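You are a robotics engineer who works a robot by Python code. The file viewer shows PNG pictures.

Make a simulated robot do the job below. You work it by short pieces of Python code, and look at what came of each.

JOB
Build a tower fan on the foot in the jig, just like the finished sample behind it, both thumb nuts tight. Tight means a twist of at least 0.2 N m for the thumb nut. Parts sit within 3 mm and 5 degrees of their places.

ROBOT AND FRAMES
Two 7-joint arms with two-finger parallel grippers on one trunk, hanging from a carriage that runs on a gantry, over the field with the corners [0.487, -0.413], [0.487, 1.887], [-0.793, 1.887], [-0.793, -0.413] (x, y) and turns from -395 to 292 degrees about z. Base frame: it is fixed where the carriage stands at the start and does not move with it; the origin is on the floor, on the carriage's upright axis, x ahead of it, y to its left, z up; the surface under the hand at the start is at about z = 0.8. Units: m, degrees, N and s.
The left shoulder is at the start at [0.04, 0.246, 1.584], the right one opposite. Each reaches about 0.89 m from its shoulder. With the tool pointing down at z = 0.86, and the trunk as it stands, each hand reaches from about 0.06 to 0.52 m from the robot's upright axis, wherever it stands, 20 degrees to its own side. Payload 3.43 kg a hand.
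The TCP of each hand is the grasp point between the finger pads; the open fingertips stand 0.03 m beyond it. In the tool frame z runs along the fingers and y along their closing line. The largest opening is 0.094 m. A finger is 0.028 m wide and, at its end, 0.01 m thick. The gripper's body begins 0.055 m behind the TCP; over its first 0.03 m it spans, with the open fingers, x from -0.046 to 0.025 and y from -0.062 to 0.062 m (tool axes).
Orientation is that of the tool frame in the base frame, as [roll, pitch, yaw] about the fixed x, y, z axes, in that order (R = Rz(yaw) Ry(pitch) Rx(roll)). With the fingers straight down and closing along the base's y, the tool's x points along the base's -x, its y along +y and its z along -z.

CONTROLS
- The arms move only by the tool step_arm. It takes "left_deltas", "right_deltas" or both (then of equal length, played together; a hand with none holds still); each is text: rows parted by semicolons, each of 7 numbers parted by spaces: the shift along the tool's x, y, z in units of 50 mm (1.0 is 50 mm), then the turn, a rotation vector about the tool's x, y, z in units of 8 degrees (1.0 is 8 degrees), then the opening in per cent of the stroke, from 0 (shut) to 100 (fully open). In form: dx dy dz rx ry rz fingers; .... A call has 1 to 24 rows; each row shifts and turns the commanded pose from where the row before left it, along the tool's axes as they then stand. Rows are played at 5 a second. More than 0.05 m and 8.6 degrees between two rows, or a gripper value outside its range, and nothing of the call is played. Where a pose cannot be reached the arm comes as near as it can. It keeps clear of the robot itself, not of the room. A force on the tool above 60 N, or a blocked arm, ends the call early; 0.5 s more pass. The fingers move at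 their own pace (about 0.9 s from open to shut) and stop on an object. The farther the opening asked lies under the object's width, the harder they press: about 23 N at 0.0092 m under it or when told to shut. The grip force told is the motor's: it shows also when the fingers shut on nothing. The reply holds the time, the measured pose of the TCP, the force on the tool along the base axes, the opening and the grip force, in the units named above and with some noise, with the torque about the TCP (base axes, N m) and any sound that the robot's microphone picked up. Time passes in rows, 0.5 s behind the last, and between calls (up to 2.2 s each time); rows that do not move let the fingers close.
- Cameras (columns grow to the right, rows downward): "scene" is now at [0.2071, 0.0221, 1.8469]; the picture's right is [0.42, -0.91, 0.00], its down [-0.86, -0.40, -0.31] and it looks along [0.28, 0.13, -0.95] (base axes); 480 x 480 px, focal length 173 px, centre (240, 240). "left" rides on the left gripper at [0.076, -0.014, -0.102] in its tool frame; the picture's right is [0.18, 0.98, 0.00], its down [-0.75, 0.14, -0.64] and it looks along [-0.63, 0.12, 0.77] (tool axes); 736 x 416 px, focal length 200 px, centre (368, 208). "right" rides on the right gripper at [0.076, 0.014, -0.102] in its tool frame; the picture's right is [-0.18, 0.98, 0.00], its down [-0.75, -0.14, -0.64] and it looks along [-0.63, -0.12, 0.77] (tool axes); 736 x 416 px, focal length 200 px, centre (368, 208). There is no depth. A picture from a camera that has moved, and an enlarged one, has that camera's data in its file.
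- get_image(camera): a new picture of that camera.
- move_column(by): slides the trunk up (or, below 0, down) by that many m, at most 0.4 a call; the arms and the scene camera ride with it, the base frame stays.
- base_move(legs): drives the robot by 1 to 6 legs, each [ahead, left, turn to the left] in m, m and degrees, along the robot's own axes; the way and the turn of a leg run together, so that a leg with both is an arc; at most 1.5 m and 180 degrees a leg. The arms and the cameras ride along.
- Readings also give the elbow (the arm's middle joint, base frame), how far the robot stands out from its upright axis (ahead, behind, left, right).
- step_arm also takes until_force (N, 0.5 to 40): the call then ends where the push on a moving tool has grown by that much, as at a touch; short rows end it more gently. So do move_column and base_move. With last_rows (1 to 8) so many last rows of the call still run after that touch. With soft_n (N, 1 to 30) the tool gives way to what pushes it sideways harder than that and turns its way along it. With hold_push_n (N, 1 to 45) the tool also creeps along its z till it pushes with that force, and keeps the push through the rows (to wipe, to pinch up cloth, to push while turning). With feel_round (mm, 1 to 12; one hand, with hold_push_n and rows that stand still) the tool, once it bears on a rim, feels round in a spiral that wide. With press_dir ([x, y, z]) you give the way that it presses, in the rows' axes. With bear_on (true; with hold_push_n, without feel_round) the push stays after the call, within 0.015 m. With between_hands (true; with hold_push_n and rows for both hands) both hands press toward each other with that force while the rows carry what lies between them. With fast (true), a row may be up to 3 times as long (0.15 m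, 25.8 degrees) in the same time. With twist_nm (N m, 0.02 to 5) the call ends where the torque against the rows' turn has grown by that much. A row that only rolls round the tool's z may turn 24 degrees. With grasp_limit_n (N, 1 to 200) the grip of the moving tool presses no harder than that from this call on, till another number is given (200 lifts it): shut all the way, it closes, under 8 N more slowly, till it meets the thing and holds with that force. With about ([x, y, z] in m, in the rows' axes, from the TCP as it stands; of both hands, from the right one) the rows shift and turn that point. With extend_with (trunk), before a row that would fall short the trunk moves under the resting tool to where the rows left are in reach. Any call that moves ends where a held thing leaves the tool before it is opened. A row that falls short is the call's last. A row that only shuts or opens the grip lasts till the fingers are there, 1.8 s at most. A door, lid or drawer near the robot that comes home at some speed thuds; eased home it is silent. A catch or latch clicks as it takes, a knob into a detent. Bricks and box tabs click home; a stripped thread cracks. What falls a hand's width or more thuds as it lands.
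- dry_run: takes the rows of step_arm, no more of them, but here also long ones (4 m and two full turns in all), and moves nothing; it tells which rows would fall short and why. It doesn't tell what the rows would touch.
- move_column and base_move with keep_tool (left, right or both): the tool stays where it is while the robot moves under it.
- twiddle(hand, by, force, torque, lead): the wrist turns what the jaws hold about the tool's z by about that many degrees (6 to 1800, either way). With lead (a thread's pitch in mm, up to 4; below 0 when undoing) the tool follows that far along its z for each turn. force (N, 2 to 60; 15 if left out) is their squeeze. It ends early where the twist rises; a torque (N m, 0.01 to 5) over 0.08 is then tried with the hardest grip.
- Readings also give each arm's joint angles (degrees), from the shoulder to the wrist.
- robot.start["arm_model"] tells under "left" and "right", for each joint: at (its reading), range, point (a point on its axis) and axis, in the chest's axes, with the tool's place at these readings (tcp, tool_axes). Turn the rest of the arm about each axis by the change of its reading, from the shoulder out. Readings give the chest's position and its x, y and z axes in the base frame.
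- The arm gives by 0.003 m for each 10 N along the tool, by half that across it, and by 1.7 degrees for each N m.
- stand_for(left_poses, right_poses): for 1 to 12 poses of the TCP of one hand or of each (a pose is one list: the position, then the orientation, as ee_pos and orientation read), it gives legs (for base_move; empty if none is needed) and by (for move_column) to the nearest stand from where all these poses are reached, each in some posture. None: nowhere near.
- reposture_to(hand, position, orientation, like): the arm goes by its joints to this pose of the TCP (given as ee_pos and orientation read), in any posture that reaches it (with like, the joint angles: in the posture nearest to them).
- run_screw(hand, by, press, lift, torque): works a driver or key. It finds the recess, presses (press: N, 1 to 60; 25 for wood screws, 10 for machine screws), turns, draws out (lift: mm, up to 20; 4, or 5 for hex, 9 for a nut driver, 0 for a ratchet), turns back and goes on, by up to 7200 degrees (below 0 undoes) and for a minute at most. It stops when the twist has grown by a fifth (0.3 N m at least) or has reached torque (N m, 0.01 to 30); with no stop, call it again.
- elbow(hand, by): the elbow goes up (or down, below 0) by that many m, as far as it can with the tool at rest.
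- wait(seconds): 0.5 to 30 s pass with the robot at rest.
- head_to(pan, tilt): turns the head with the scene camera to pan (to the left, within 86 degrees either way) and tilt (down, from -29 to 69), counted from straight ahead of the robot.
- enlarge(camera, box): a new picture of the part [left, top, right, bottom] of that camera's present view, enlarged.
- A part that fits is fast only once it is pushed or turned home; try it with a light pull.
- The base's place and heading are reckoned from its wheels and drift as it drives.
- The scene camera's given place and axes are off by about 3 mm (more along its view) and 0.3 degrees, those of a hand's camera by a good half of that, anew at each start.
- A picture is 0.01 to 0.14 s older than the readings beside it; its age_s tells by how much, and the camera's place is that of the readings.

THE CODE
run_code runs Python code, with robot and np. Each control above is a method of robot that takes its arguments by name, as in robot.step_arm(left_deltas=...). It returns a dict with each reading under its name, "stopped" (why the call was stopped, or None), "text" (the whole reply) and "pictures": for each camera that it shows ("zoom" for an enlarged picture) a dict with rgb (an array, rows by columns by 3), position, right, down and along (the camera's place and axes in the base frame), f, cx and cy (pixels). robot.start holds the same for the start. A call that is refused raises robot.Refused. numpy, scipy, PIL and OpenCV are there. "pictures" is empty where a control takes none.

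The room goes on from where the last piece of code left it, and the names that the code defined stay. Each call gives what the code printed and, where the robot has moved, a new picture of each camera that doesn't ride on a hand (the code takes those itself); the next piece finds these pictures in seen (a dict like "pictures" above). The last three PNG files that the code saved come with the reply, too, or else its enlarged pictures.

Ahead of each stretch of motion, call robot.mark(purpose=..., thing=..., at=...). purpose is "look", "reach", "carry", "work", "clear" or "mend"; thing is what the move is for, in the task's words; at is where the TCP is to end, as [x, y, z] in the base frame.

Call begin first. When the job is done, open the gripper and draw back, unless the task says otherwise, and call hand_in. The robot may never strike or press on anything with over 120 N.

Request:
begin()

```text
The code runs in /workdir/runs/start0.
time_s: 0.0
left_ee_pos: [0.5904, 0.2587, 1.1484]
left_orientation: [-179.9, -0.1, -180.0]
left_ft_force: [-0.1, -0.2, 0.5]
left_moment: [0.01, 0.0, 0.05]
left_opening: 0.0939
left_grasp_force: 0.1
left_joint angles: [28.5, 0.8, 0.1, 72.3, 3.6, -100.9, -3.9]
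left_elbow: [0.2298, 0.2514, 1.302]
right_ee_pos: [0.5827, -0.2237, 1.1392]
right_orientation: [-180.0, 0.0, -180.0]
right_ft_force: [0.1, -0.2, 0.8]
right_moment: [0.0, 0.0, 0.01]
right_opening: 0.0937
right_grasp_force: 0.1
right_joint angles: [27.1, -1.0, -2.4, 73.0, 0.9, -100.1, 1.7]
right_elbow: [0.2224, -0.2384, 1.2979]
trunk travel left (down, up): [-0.738, 0.043]
robot x, y, heading: [-0.0018, 0.0001, -0.1]
stands out: [0.636, 0.094, 0.32, 0.305]
chest position: [0.0005, -0.0, 1.5849]
chest axes: [[1.0, 0.0, 0.0], [0.0, 1.0, 0.0], [0.0, 0.0, 1.0]]
head pan, tilt: [25.1, 71.7]
at 0 s; pictures: scene
```

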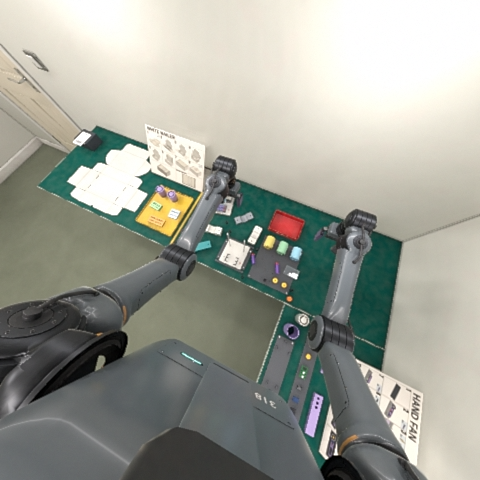

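```python
from PIL import Image
print(robot.start.keys())
print(robot.start['arm_model'])
def save(p,name,scale=1):
    im=Image.fromarray(np.asarray(p['rgb']).astype('uint8'))
    if scale!=1: im=im.resize((int(im.width*scale),int(im.height*scale)),Image.LANCZOS)
    im.save(name)
r=robot.enlarge(camera='scene',box=[200,180,400,380]); save(r['pictures']['zoom'],'a.png')
print({k:v for k,v in r['pictures']['zoom'].items() if k!='rgb'}, r['pictures']['zoom']['rgb'].shape)
r=robot.enlarge(camera='scene',box=[240,290,430,480]); save(r['pictures']['zoom'],'b.png')
r=robot.enlarge(camera='scene',box=[50,100,250,300]); save(r['pictures']['zoom'],'c.png')
```

```text
dict_keys(['stopped', 'text', 'time_s', 'left_ee_pos', 'left_orientation', 'left_ft_force', 'left_moment', 'left_opening', 'left_grasp_force', 'left_joint angles', 'left_elbow', 'right_ee_pos', 'right_orientation', 'right_ft_force', 'right_moment', 'right_opening', 'right_grasp_force', 'right_joint angles', 'right_elbow', 'trunk travel left (down, up)', 'robot x, y, heading', 'stands out', 'chest position', 'chest axes', 'head pan, tilt', 'pictures', 'arm_model'])
{'left': {'at': [28.49, 0.79, 0.05, 72.34, 3.57, -100.86, -3.94], 'range': [[-66.0, 170.0], [-23.0, 147.0], [-147.0, 147.0], [2.0, 144.0], [-84.0, 84.0], [-115.0, 115.0], [-172.0, 172.0]], 'point': [[0.04, 0.1732, 0.0], [0.04, 0.2462, 0.0], [0.0885, 0.2476, -0.0893], [0.2291, 0.2509, -0.2828], [0.513, 0.2527, -0.2603], [0.5895, 0.258, -0.2455], [0.5895, 0.258, -0.3005]], 'axis': [[0.0, -1.0, 0.0], [0.8789, 0.0, 0.4771], [-0.477, -0.0139, 0.8788], [0.0074, -0.9999, -0.0118], [-0.188, -0.0129, 0.9821], [0.0686, -0.9976, 0.0], [0.0, 0.0, 1.0]], 'slides': [False, False, False, False, False, False, False], 'tcp': [0.5895, 0.258, -0.4355], 'tool_axes': [[-1.0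, 0.0001, 0.0], [0.0001, 1.0, 0.0], [0.0, 0.0, -1.0]]}, 'right': {'at': [27.14, -1.04, -2.37, 72.99, 0.92, -100.13, 1.68], 'range': [[-66.0, 170.0], [-23.0, 147.0], [-147.0, 147.0], [2.0, 144.0], [-84.0, 84.0], [-115.0, 115.0], [-172.0, 172.0]], 'point': [[0.04, -0.1732, 0.0], [0.04, -0.2462, 0.0], [0.0863, -0.2443, -0.0904], [0.2223, -0.2388, -0.2872], [0.5061, -0.2259, -0.2681], [0.583, -0.2237, -0.2544], [0.583, -0.2237, -0.3094]], 'axis': [[0.0, -1.0, 0.0], [-0.8899, 0.0, -0.4561], [0.456, 0.0181, -0.8898], [0.0451, -0.999, 0.0028], [0.176, 0.0052, -0.9844], [0.0292, -0.9996, 0.0], [0.0001, 0.0, -1.0]], 'slides': [False, False, False, False, False, False, False], 'tcp': [0.5831, -0.2237, -0.4444], 'tool_axes': [[-1.0, 0.0001, -0.0001], [0.0001, 1.0, 0.0], [0.0001, 0.0, -1.0]]}}
{'position': array([0.2071, 0.0221, 1.8469]), 'right': array([ 0.4246, -0.9054,  0.    ]), 'down': array([-0.8598, -0.4032, -0.3132]), 'along': array([ 0.2836,  0.133 , -0.9497]), 'f': 414.7, 'cx': 96.0, 'cy': 144.0, 'age_s': 0.045} (480, 480, 3)
at 0 s; pictures: a.png, b.png, c.png
```

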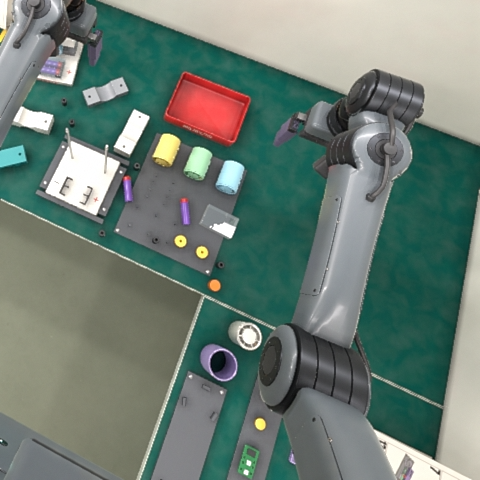

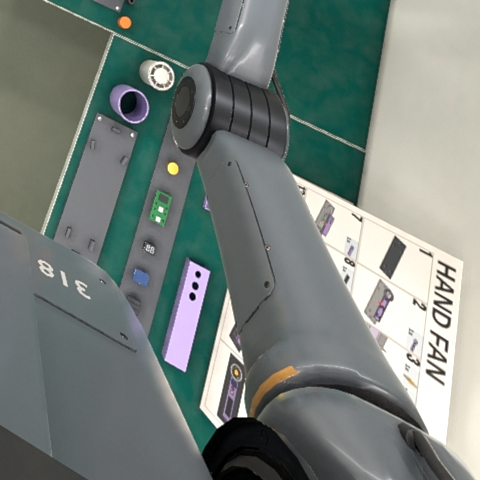

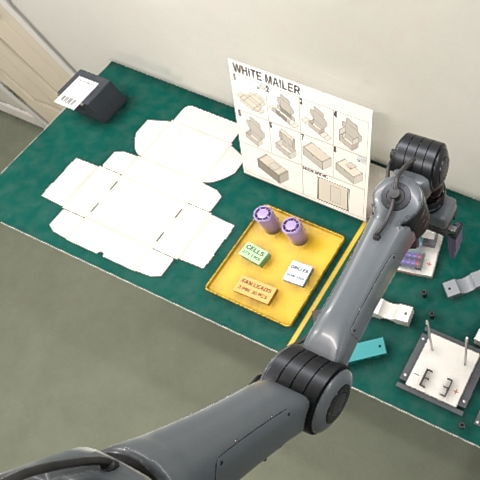

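```python
r=robot.enlarge(camera='scene',box=[190,185,280,275]); save(r['pictures']['zoom'],'a.png',2)
L0=robot.get_image(camera='left')['pictures']['left']; save(L0,'b.png',1.6)
R0=robot.get_image(camera='right')['pictures']['right']; save(R0,'c.png',1.6)
for p in (L0,R0): print({k:v for k,v in p.items() if k!='rgb'})
```

```text
{'position': array([0.5134, 0.2441, 1.251 ]), 'right': array([-1.832e-01,  9.831e-01,  1.000e-04]), 'down': array([0.7542, 0.1405, 0.6414]), 'along': array([ 0.6305,  0.1175, -0.7672]), 'f': 199.9, 'cx': 368.0, 'cy': 208.0, 'age_s': 0.024}
{'position': array([ 0.5074, -0.2094,  1.2422]), 'right': array([ 0.1836,  0.983 , -0.0019]), 'down': array([ 0.7543, -0.1396,  0.6416]), 'along': array([ 0.6304, -0.1192, -0.7671]), 'f': 199.9, 'cx': 368.0, 'cy': 208.0, 'age_s': 0.051}
at 0 s; pictures: a.png, b.png, c.png
```

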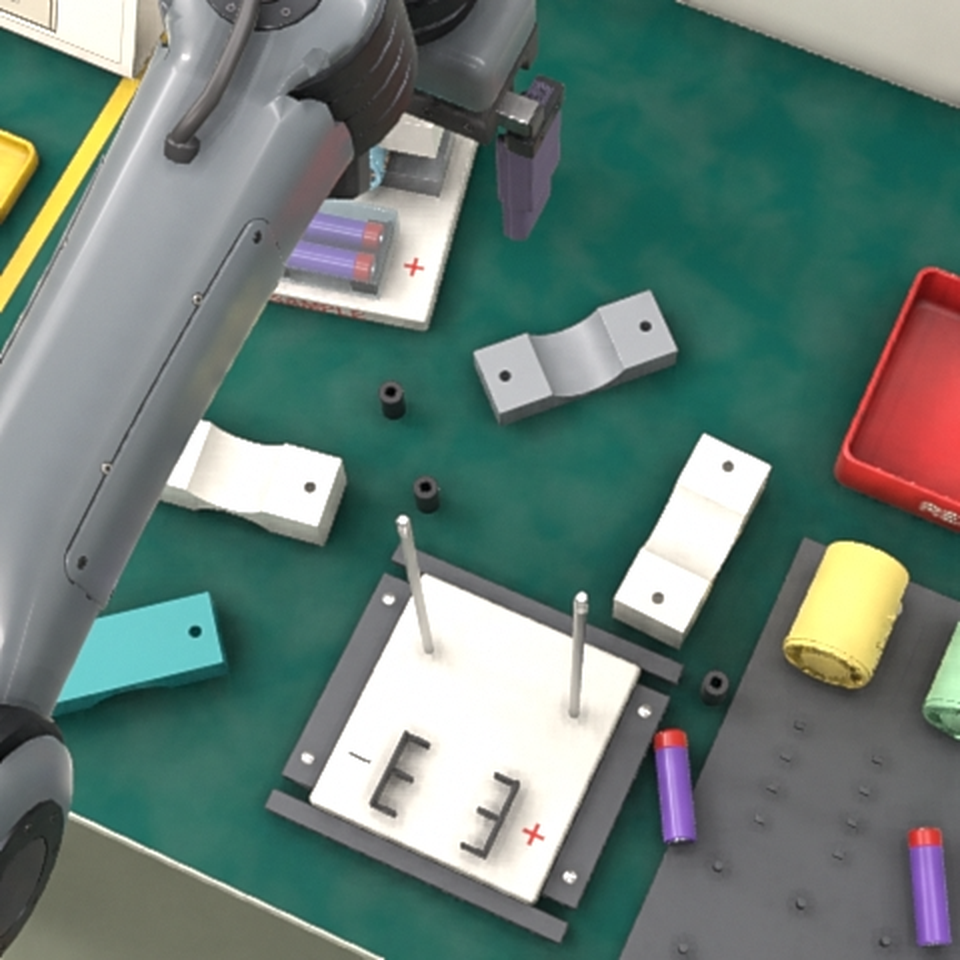

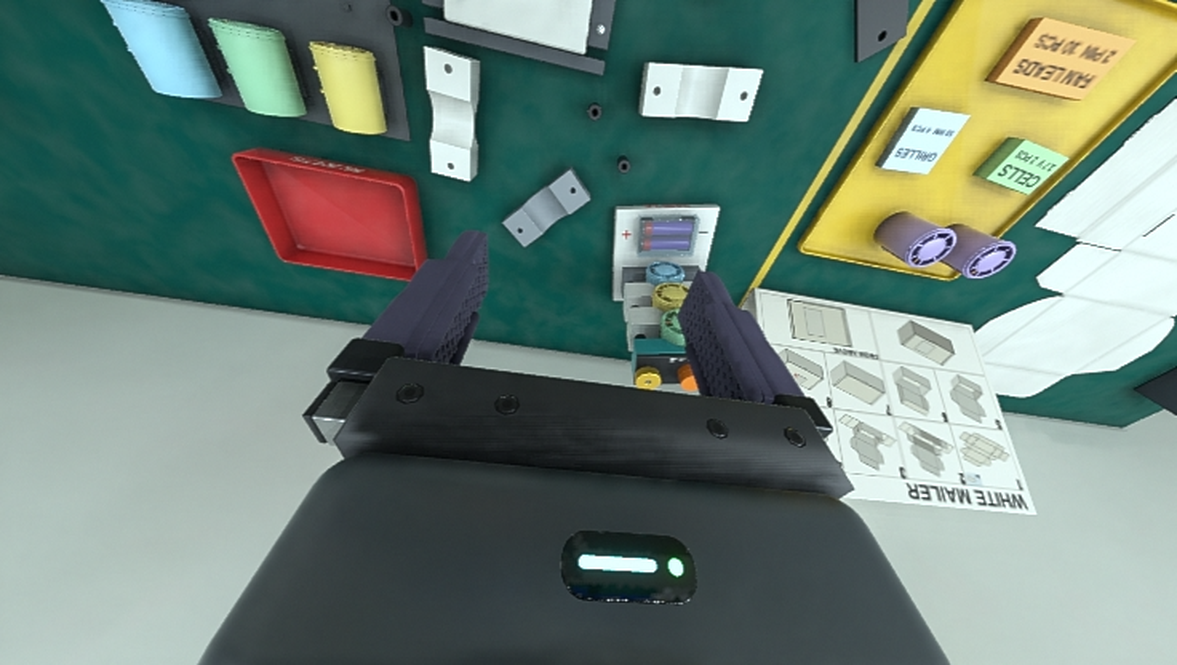

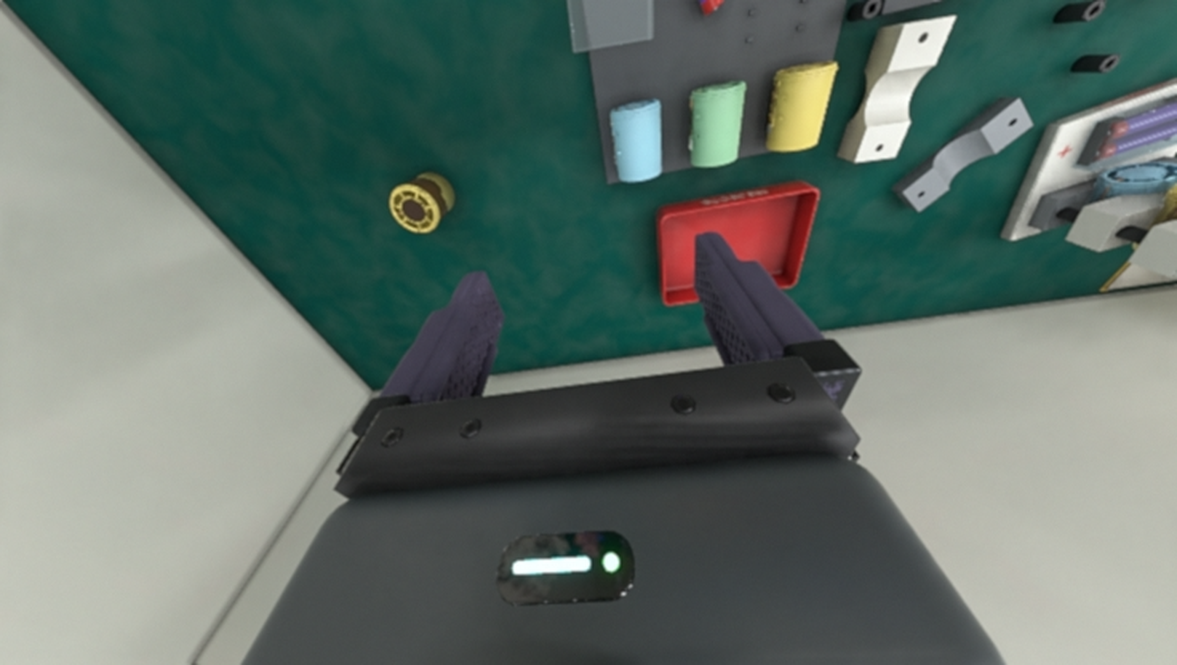

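```python
def info(p): return {k:(np.round(v,4).tolist() if hasattr(v,'shape') else v) for k,v in p.items() if k!='rgb'}
r=robot.enlarge(camera='left',box=[350,115,490,255]); Lz=r['pictures']['zoom']; print(info(Lz),Lz['rgb'].shape)
Image.fromarray(Lz['rgb']).rotate(180).resize((Lz['rgb'].shape[1]*2,Lz['rgb'].shape[0]*2),Image.LANCZOS).save('a.png')
r=robot.enlarge(camera='right',box=[606,40,736,200]); Rz=r['pictures']['zoom']; print(info(Rz),Rz['rgb'].shape)
Image.fromarray(Rz['rgb']).rotate(180).resize((Rz['rgb'].shape[1]*2,Rz['rgb'].shape[0]*2),Image.LANCZOS).save('b.png')
r=robot.enlarge(camera='scene',box=[235,225,320,310]); save(r['pictures']['zoom'],'c.png',2)
```

```text
{'position': [0.5134, 0.2441, 1.251], 'right': [-0.1832, 0.9831, 0.0001], 'down': [0.7542, 0.1405, 0.6414], 'along': [0.6305, 0.1175, -0.7672], 'f': 594.0, 'cx': 213.5, 'cy': 276.3, 'age_s': 0.024} (416, 736, 3)
{'position': [0.5074, -0.2094, 1.2422], 'right': [0.1836, 0.983, -0.0019], 'down': [0.7543, -0.1396, 0.6416], 'along': [0.6304, -0.1192, -0.7671], 'f': 519.8, 'cx': -220.8, 'cy': 436.8, 'age_s': 0.051} (416, 736, 3)
at 0 s; pictures: a.png, b.png, c.png
```

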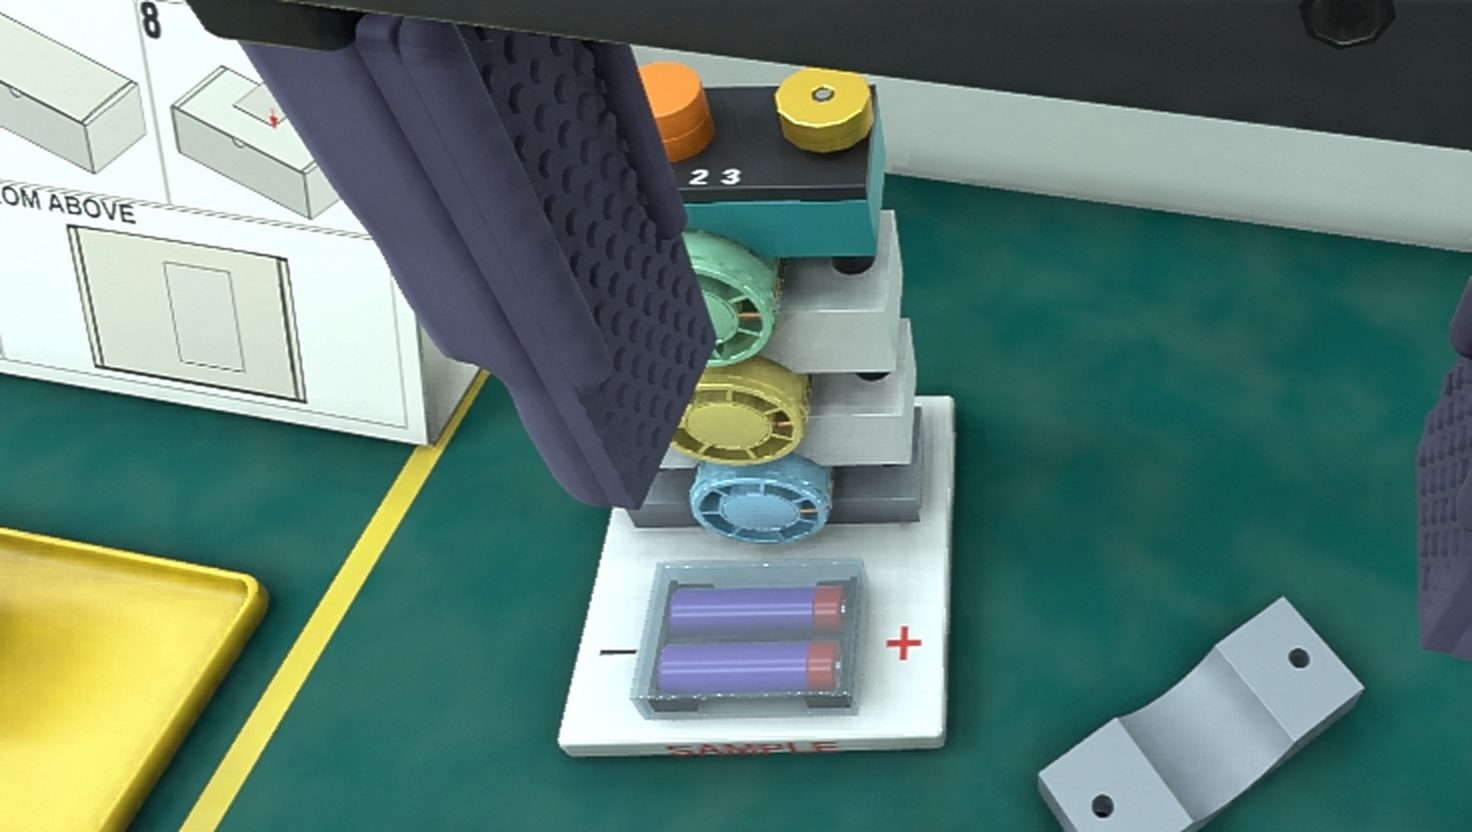

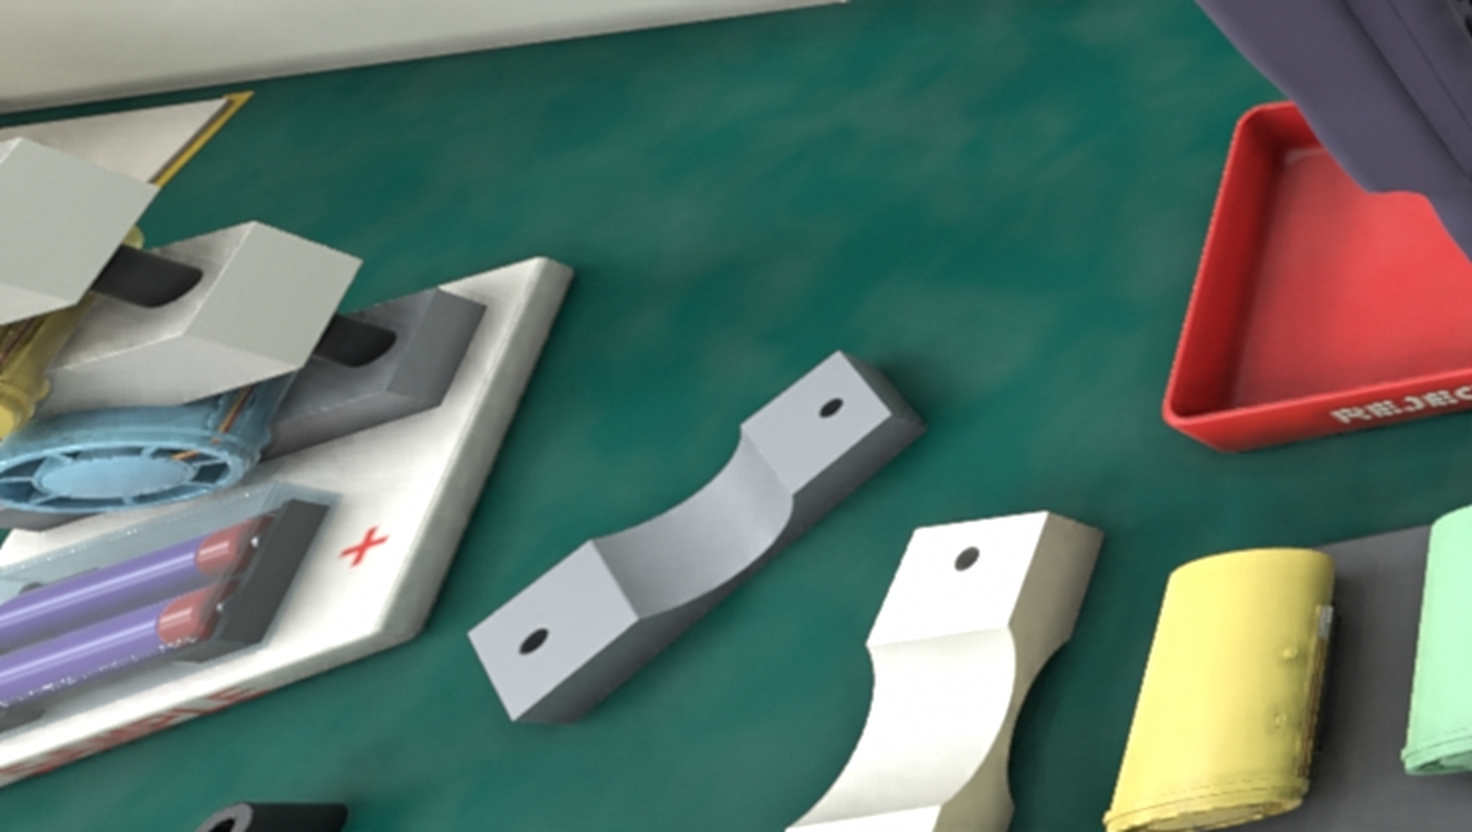

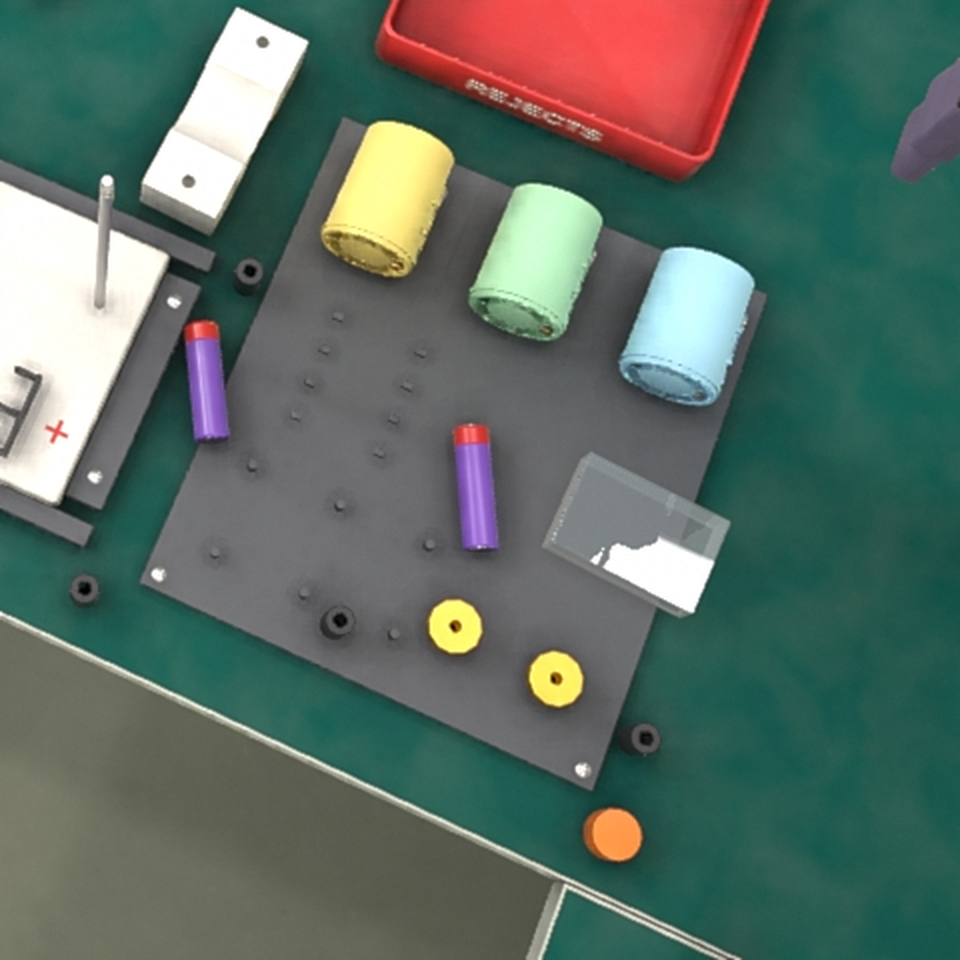

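```python
import cv2, pickle
from scipy.spatial.transform import Rotation as Rot
from scipy.optimize import least_squares
np.set_printoptions(precision=4,suppress=True)
def ray(p,u,v):
    d=np.array(p['along'])+np.array(p['right'])*(u-p['cx'])/p['f']+np.array(p['down'])*(v-p['cy'])/p['f']
    return np.array(p['position'],float),d/np.linalg.norm(d)
def onz(p,u,v,z):
    o,d=ray(p,u,v); return o+d*(z-o[2])/d[2]
def proj(p,X):
    X=np.asarray(X,float)-np.array(p['position'])
    z=X@np.array(p['along']); return np.stack([p['cx']+p['f']*(X@np.array(p['right']))/z,p['cy']+p['f']*(X@np.array(p['down']))/z],-1)
def tri(obs):
    A=np.zeros((3,3));b=np.zeros(3);rs=[]
    for p,u,v in obs:
        o,d=ray(p,u,v);M=np.eye(3)-np.outer(d,d);A+=M;b+=M@o;rs.append((o,M))
    X=np.linalg.solve(A,b); return X,[round(float(np.linalg.norm(M@(X-o)))*1000,2) for o,M in rs]
def zoom(cam,box):
    return robot.enlarge(camera=cam,box=[float(x) for x in box])['pictures']['zoom']
def ortho(p,x0,x1,y0,y1,z,res=0.0005):
    # top view, x up, y left
    xs=np.arange(x1,x0,-res);ys=np.arange(y1,y0,-res)
    X,Y=np.meshgrid(xs,ys,indexing='ij');P=np.stack([X,Y,np.full_like(X,z)],-1)
    uv=proj(p,P).astype('float32')
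    return cv2.remap(np.asarray(p['rgb']),uv[...,0]-0.5,uv[...,1]-0.5,cv2.INTER_CUBIC)
def mosaic(cam,box,k=6):
    full=robot.get_image(camera=cam)['pictures'][cam]
    H,W=full['rgb'].shape[:2]
    tw,th=W/k,H/k
    l,t,rr,b=box
    out=np.zeros((int((b-t)*k),int((rr-l)*k),3),'uint8')
    M=dict(full);M['f']=full['f']*k;M['cx']=(full['cx']-l)*k;M['cy']=(full['cy']-t)*k
    y=t
    while y<b:
        x=l
        while x<rr:
            xx=min(x,W-tw);yy=min(y,H-th)
            z=zoom(cam,[xx,yy,xx+tw,yy+th])
            s=M['f']/z['f']
            A=np.array([[s,0,M['cx']-s*z['cx']+0.5*s-0.5],[0,s,M['cy']-s*z['cy']+0.5*s-0.5]])
            w=cv2.warpAffine(z['rgb'],A,(out.shape[1],out.shape[0]),flags=cv2.INTER_LINEAR)
            m=cv2.warpAffine(np.full(z['rgb'].shape[:2],255,'uint8'),A,(out.shape[1],out.shape[0]),flags=cv2.INTER_LINEAR)>254
            out[m]=w[m]
            x+=tw-2
        y+=th-2
    M['rgb']=out
    return M
S0=mosaic('scene',[160,170,330,320])
Lm0=mosaic('left',[50,0,660,280],k=4)
Rm0=mosaic('right',[220,0,736,200],k=4)
save(S0,'a.png'); 
Image.fromarray(ortho(S0,0.25,0.8,-0.25,0.55,0.8,0.0006)).save('b.png')
Image.fromarray(ortho(Lm0,0.25,0.8,-0.25,0.55,0.8,0.0006)).save('c.png')
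print(info(S0))
```

```text
{'position': [0.2071, 0.0221, 1.8469], 'right': [0.4246, -0.9054, 0.0], 'down': [-0.8598, -0.4032, -0.3132], 'along': [0.2836, 0.133, -0.9497], 'f': 1036.8000000000002, 'cx': 480.0, 'cy': 420.0, 'age_s': 0.045}
at 0 s; pictures: a.png, b.png, c.png
```

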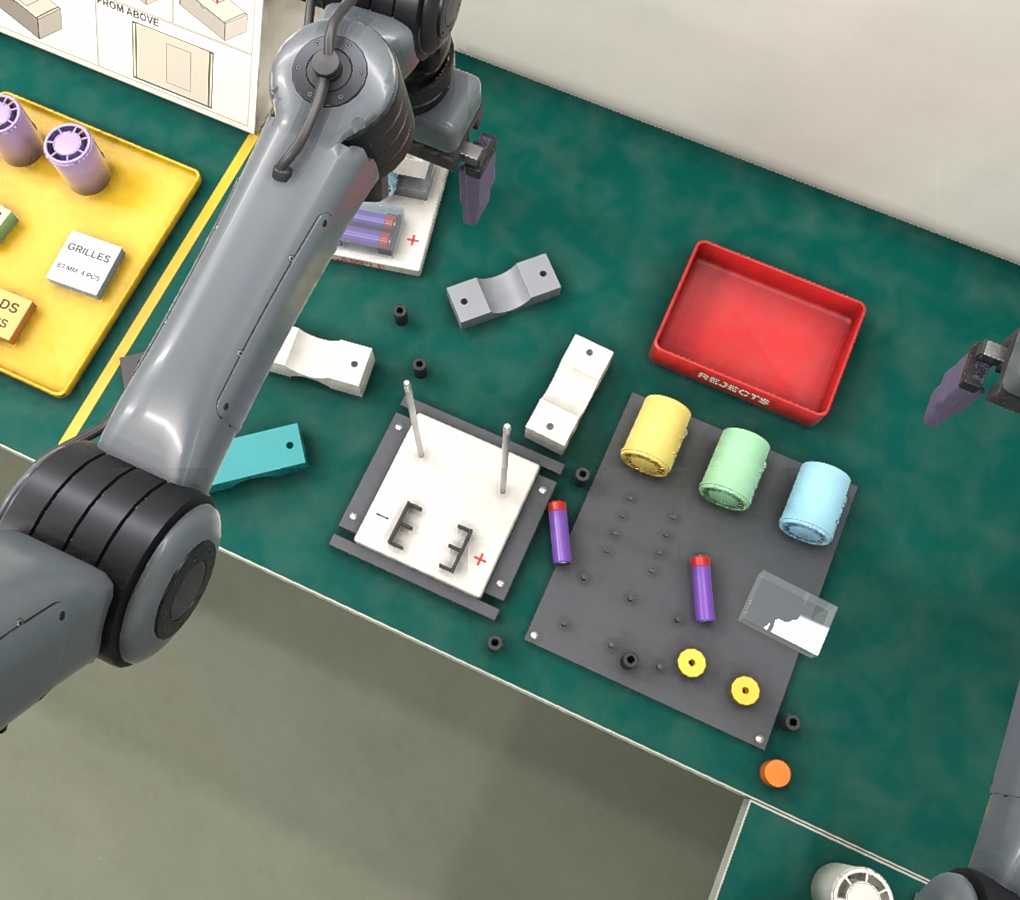

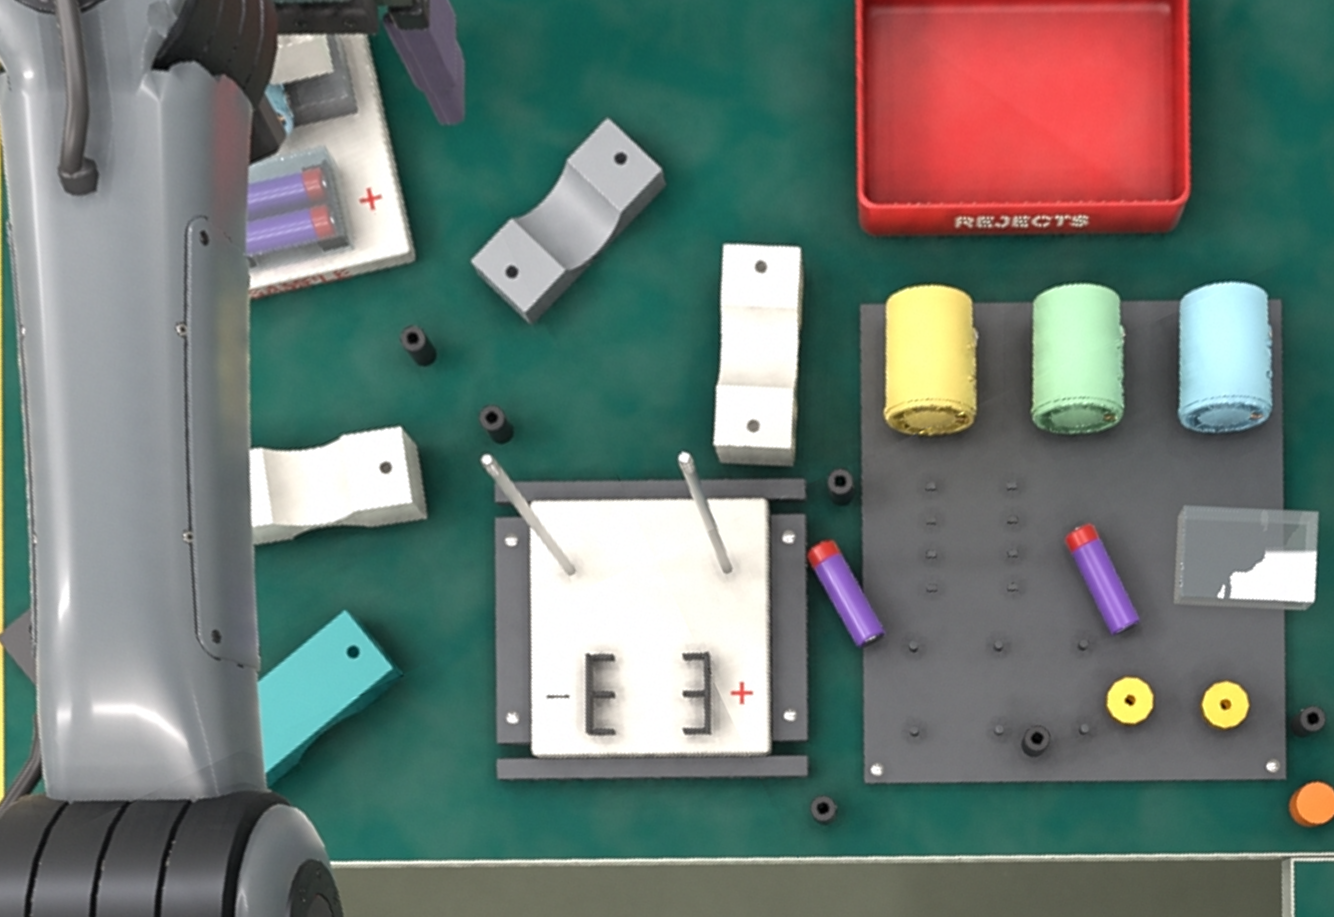

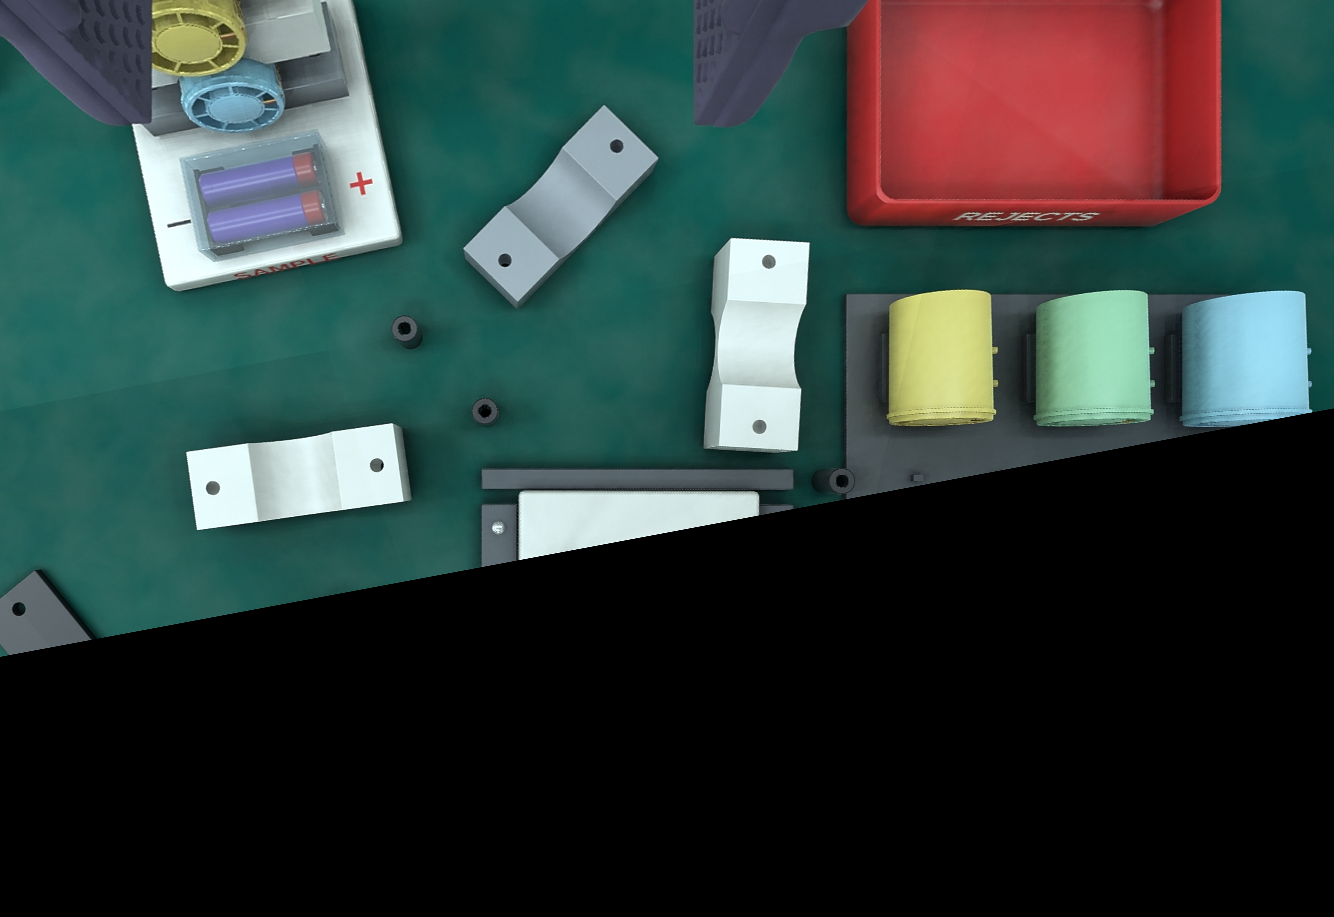

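```python
def crop(p,box,name,scale=1,rot=False):
    im=Image.fromarray(np.asarray(p['rgb'])).crop(box)
    im=im.resize((int(im.width*scale),int(im.height*scale)),Image.LANCZOS)
    if rot: im=im.rotate(180)
    im.save(name); return im
z=zoom('right',[202,92,324,161]); Image.fromarray(z['rgb']).rotate(180).resize((1472,832),Image.LANCZOS).save('a.png')
crop(S0,(600,380,880,570),'b.png',5)
z=zoom('left',[350,150,472,219]); Image.fromarray(z['rgb']).rotate(180).resize((1472,832),Image.LANCZOS).save('c.png')
print(onz(R0,262,127,0.87),onz(R0,271,120,0.80))
```

```text
[ 0.5899 -0.4212  0.87  ] [ 0.5956 -0.4349  0.8   ]
at 0 s; pictures: a.png, b.png, c.png
```

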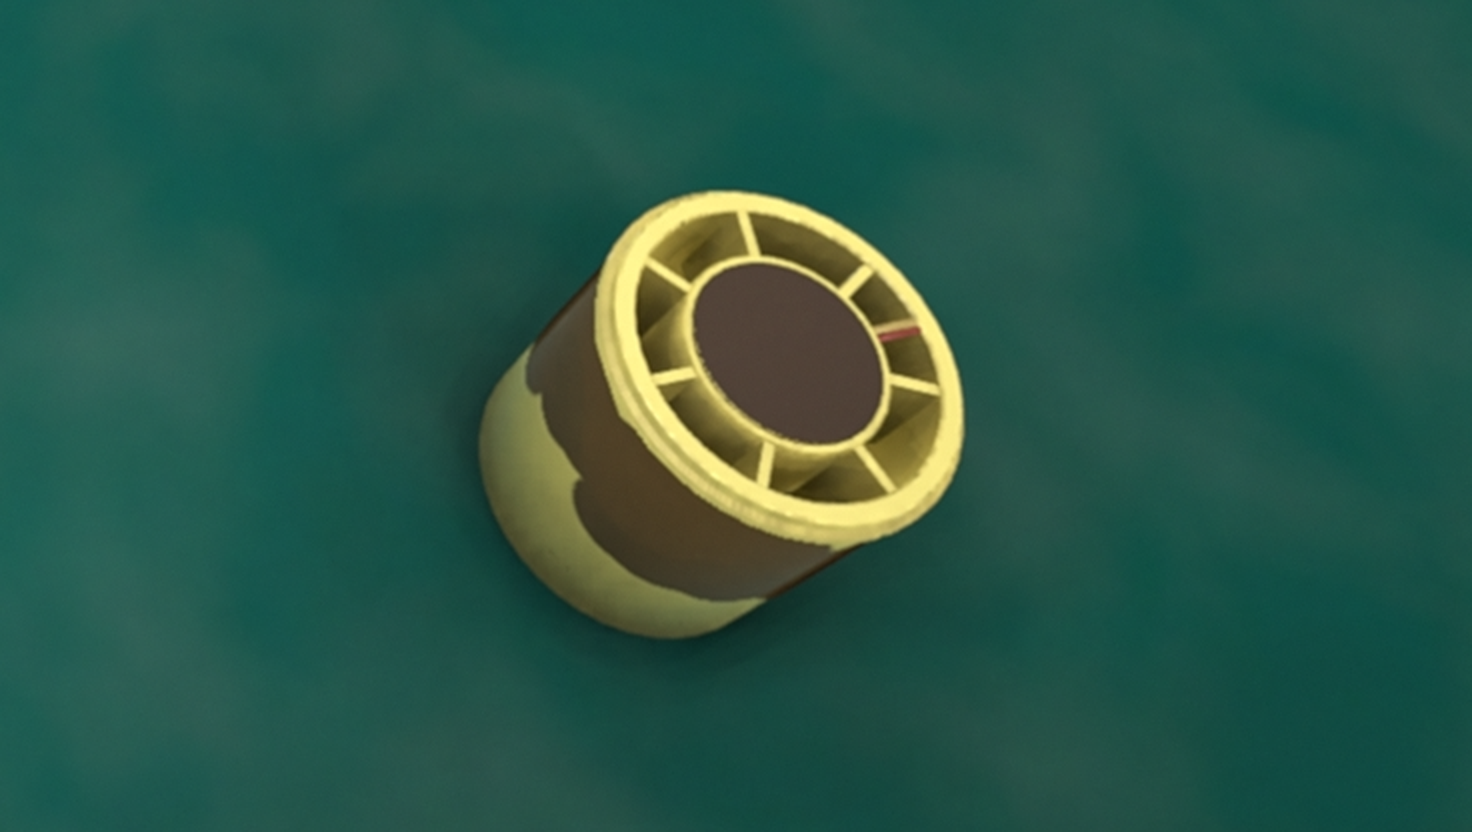

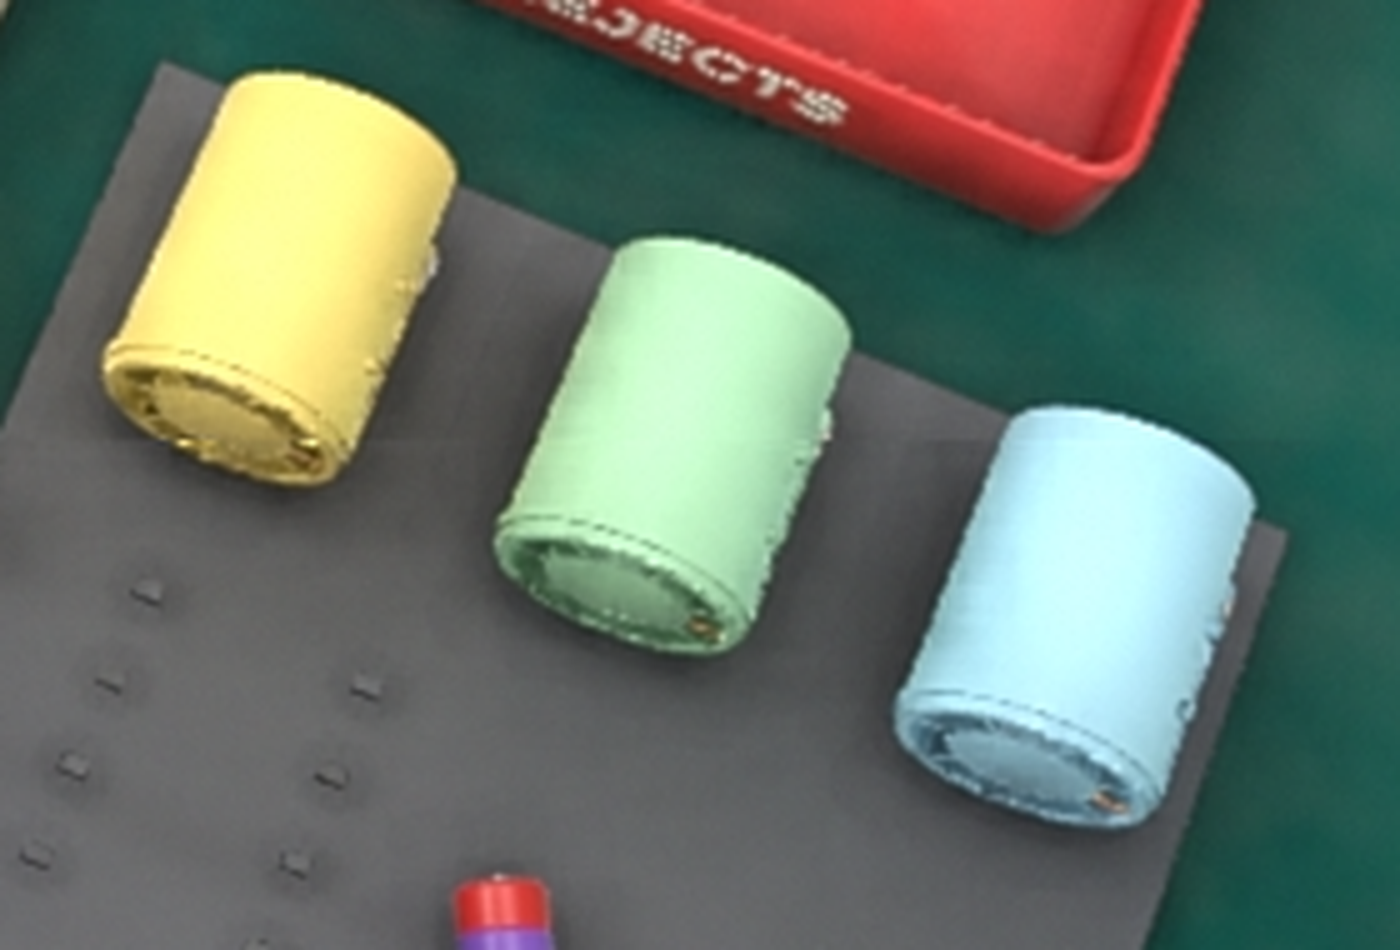

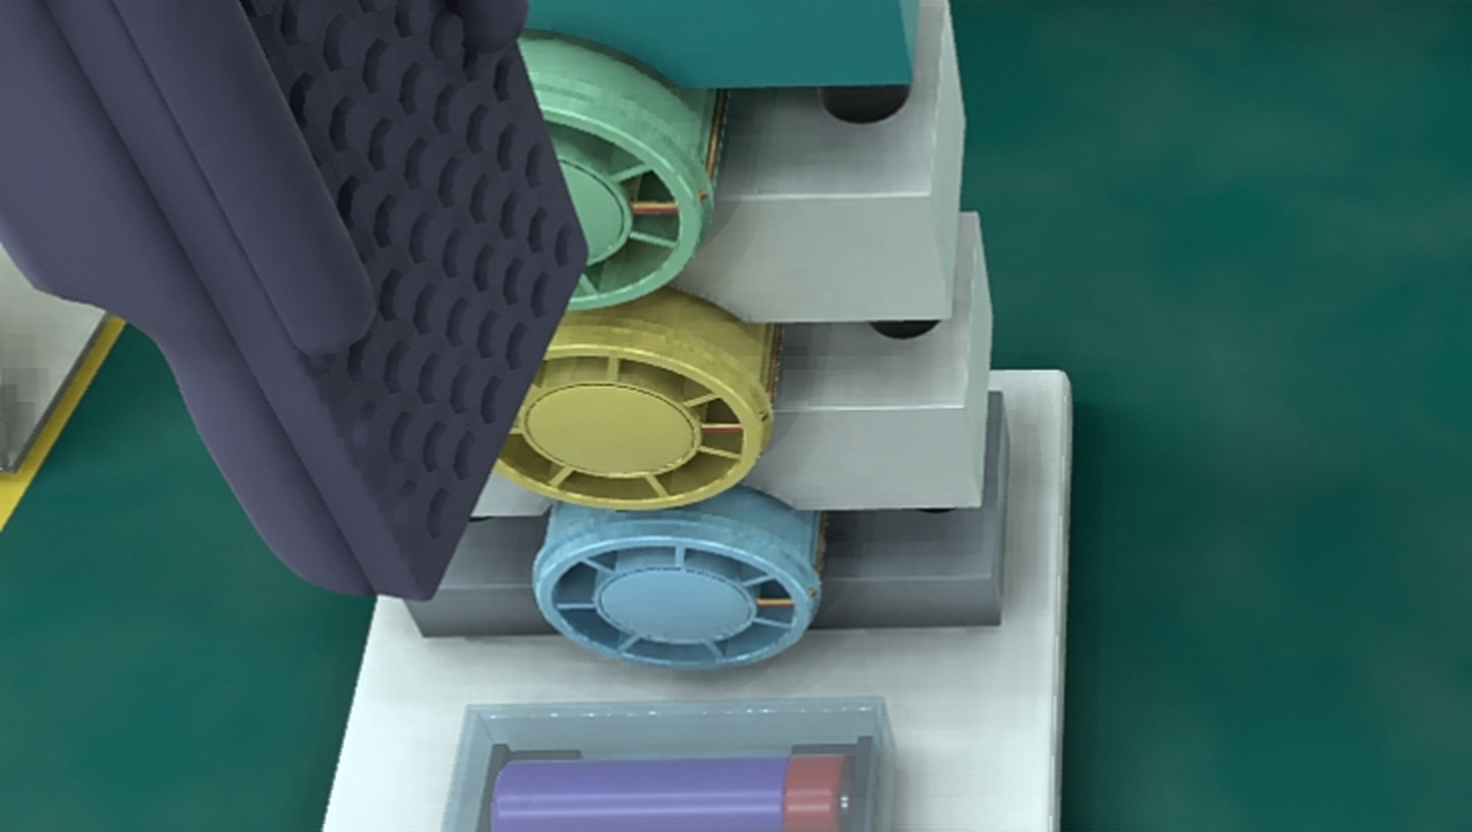

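```python
save(Lm0,'a.png',0.6); save(Rm0,'b.png',0.7)
print(Lm0['rgb'].shape,Rm0['rgb'].shape)
print(robot.get_image(camera='left')['text'])
```

```text
(1120, 2440, 3) (800, 2064, 3)
taken
at 0 s; pictures: a.png, b.png
```

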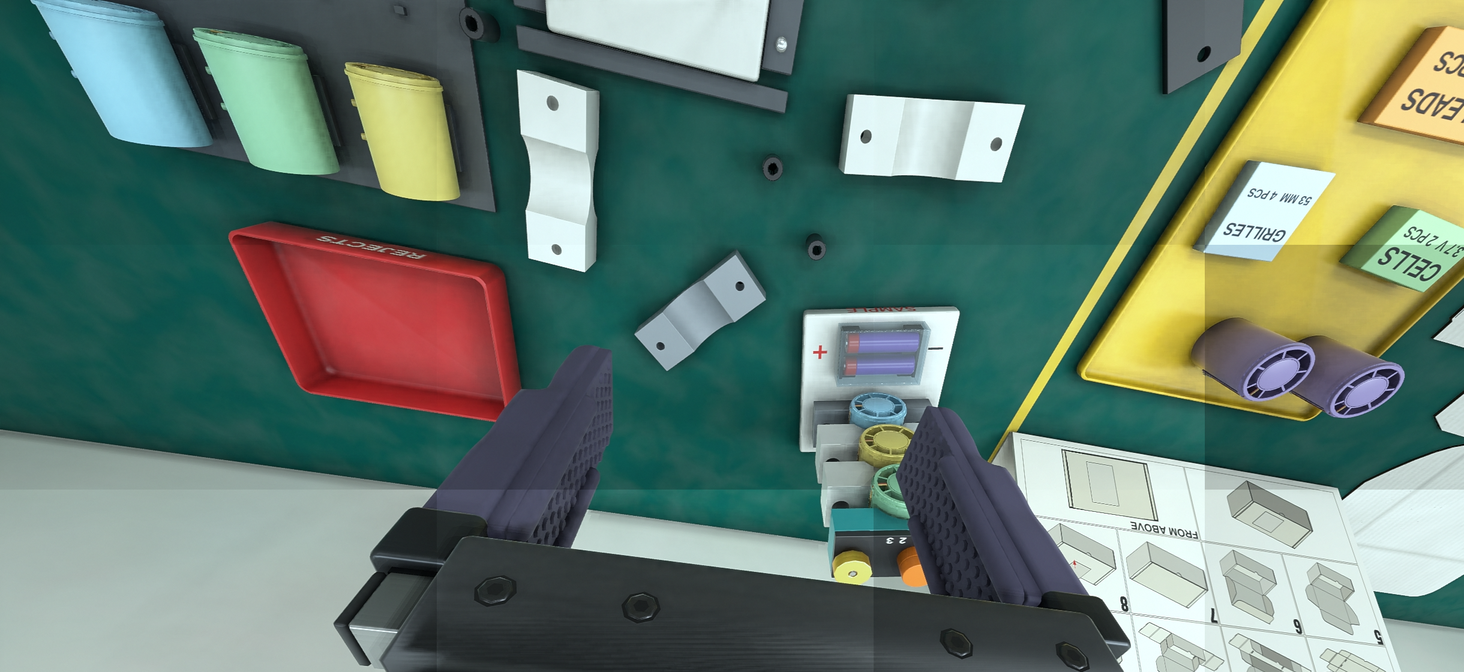

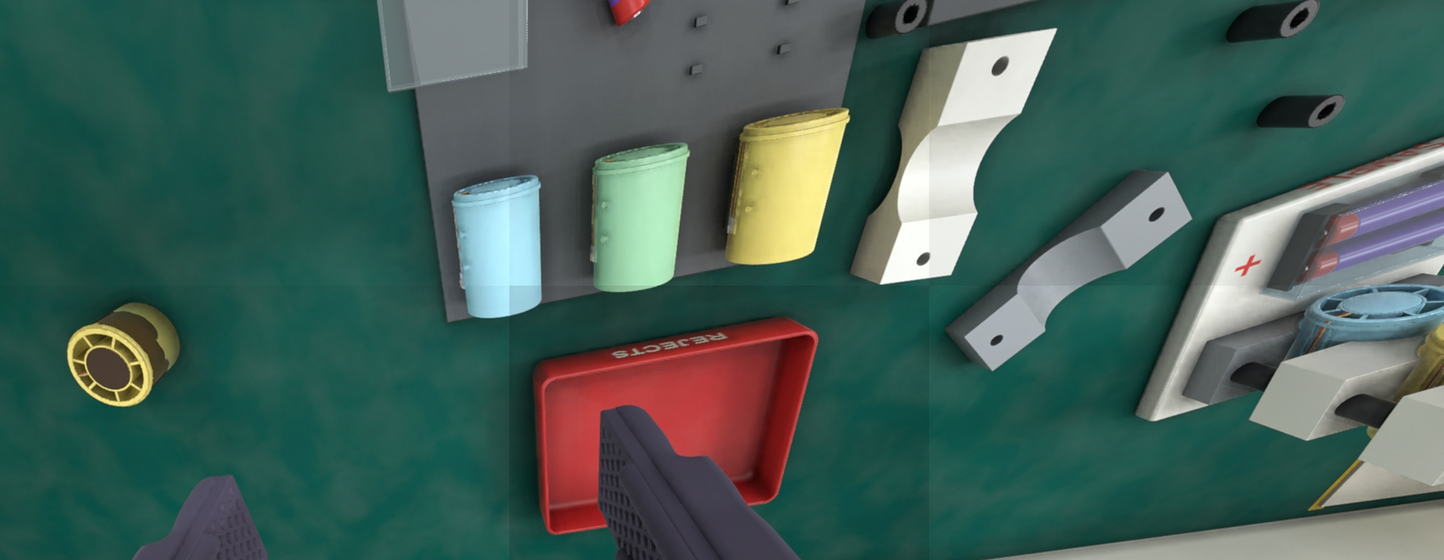

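```python
from scipy import ndimage as ndi
def blob(p,u,v,R=14,mode='dark',frac=0.5,ret=False):
    a=np.asarray(p['rgb']).astype(float)
    u0,v0=int(round(u)),int(round(v))
    l,t=max(0,u0-R),max(0,v0-R)
    w=a[t:v0+R+1,l:u0+R+1]
    if mode=='dark': g=-w.mean(2)
    elif mode=='bright': g=w.mean(2)
    elif mode=='red': g=w[...,0]-w[...,1]
    g=ndi.gaussian_filter(g,0.7)
    yy,xx=np.mgrid[0:g.shape[0],0:g.shape[1]]
    d=np.hypot(xx-(u-l),yy-(v-t))
    inner=d<R*0.45
    pk=np.unravel_index(np.argmax(np.where(inner,g,-1e9)),g.shape)
    core=np.percentile(g[inner],85)
    ring=np.median(g[(d>R*0.7)&(d<R)])
    lab,n=ndi.label(g>ring+(core-ring)*frac)
    m=ndi.binary_fill_holes(lab==lab[pk])
    cy,cx=ndi.center_of_mass(m)
    out=(cx+l+0.5,cy+t+0.5)
    return (out+(2*np.sqrt(m.sum()/np.pi),)) if ret else out
def sheet(items,name,R=24,k=5,cols=6):
    tiles=[]
    for lab,p,u,v in items:
        A=np.array([[k,0,k*(R-u+0.5)-0.5],[0,k,k*(R-v+0.5)-0.5]],float)
        t=cv2.warpAffine(np.asarray(p['rgb']),A,(2*R*k,2*R*k),flags=cv2.INTER_CUBIC)
        c=R*k; cv2.drawMarker(t,(c,c),(255,0,255),cv2.MARKER_CROSS,12,1)
        cv2.putText(t,lab,(3,14),0,0.5,(255,128,0),1); tiles.append(t)
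    while len(tiles)%cols: tiles.append(np.zeros_like(tiles[0]))
    Image.fromarray(np.vstack([np.hstack(tiles[i:i+cols]) for i in range(0,len(tiles),cols)])).save(name)
F={ # name: (scene, left, right, mode)
'g1':((464,301),(739,286),(1157,214),'dark'),
'g2':((543,273),(660,346),(996,340),'dark'),
'wa1':((550,426),(552,103),(1000,66),'dark'),
'wa2':((589,352),(556,249),(923,258),'dark'),
'wb1':((354,364),(866,136),None,'dark'),
'plus':((412,240),(820,352),(1248,265),'red'),
'js':((398,427),(782,45),None,'bright'),
'sp1':((401,311),(816,250),(1325,110),'dark'),
'sp2':((419,365),(773,169),(1300,18),'dark'),
'sp3':((583,474),(471,23),(910,15),'dark'),
}
obs={};it=[]
for n,(s,l,r,m) in F.items():
    obs[n]=[]
    for p,q,sc,R in ((S0,s,1,9),(Lm0,l,0.6,20),(Rm0,r,0.7,20)):
        if q is None: continue
        if n.startswith('sp'): R=int(R*0.72)
        u,v=blob(p,q[0]/sc,q[1]/sc,R,m); obs[n].append((p,u,v)); it.append((n,p,u,v))
    print(n,*tri(obs[n]))
sheet(it,'a.png')
```

```text
g1 [0.6381 0.2446 0.8148] [7.55, 2.98, 5.16]
g2 [0.704  0.1798 0.816 ] [7.01, 3.01, 4.85]
wa1 [0.5415 0.1015 0.8284] [7.65, 2.45, 5.97]
wa2 [0.6338 0.0965 0.8294] [7.1, 2.75, 5.21]
wb1 [0.522  0.3239 0.7899] [2.16, 2.16]
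plus [0.6833 0.3285 0.8117] [7.77, 3.22, 5.07]
js [0.4822 0.251  0.7712] [1.39, 1.39]
sp1 [0.5974 0.3022 0.8198] [8.14, 3.11, 5.51]
sp2 [0.5504 0.2561 0.8194] [8.26, 2.93, 5.87]
sp3 [0.5112 0.0514 0.82  ] [7.78, 2.28, 6.31]
at 0 s; pictures: a.png
```

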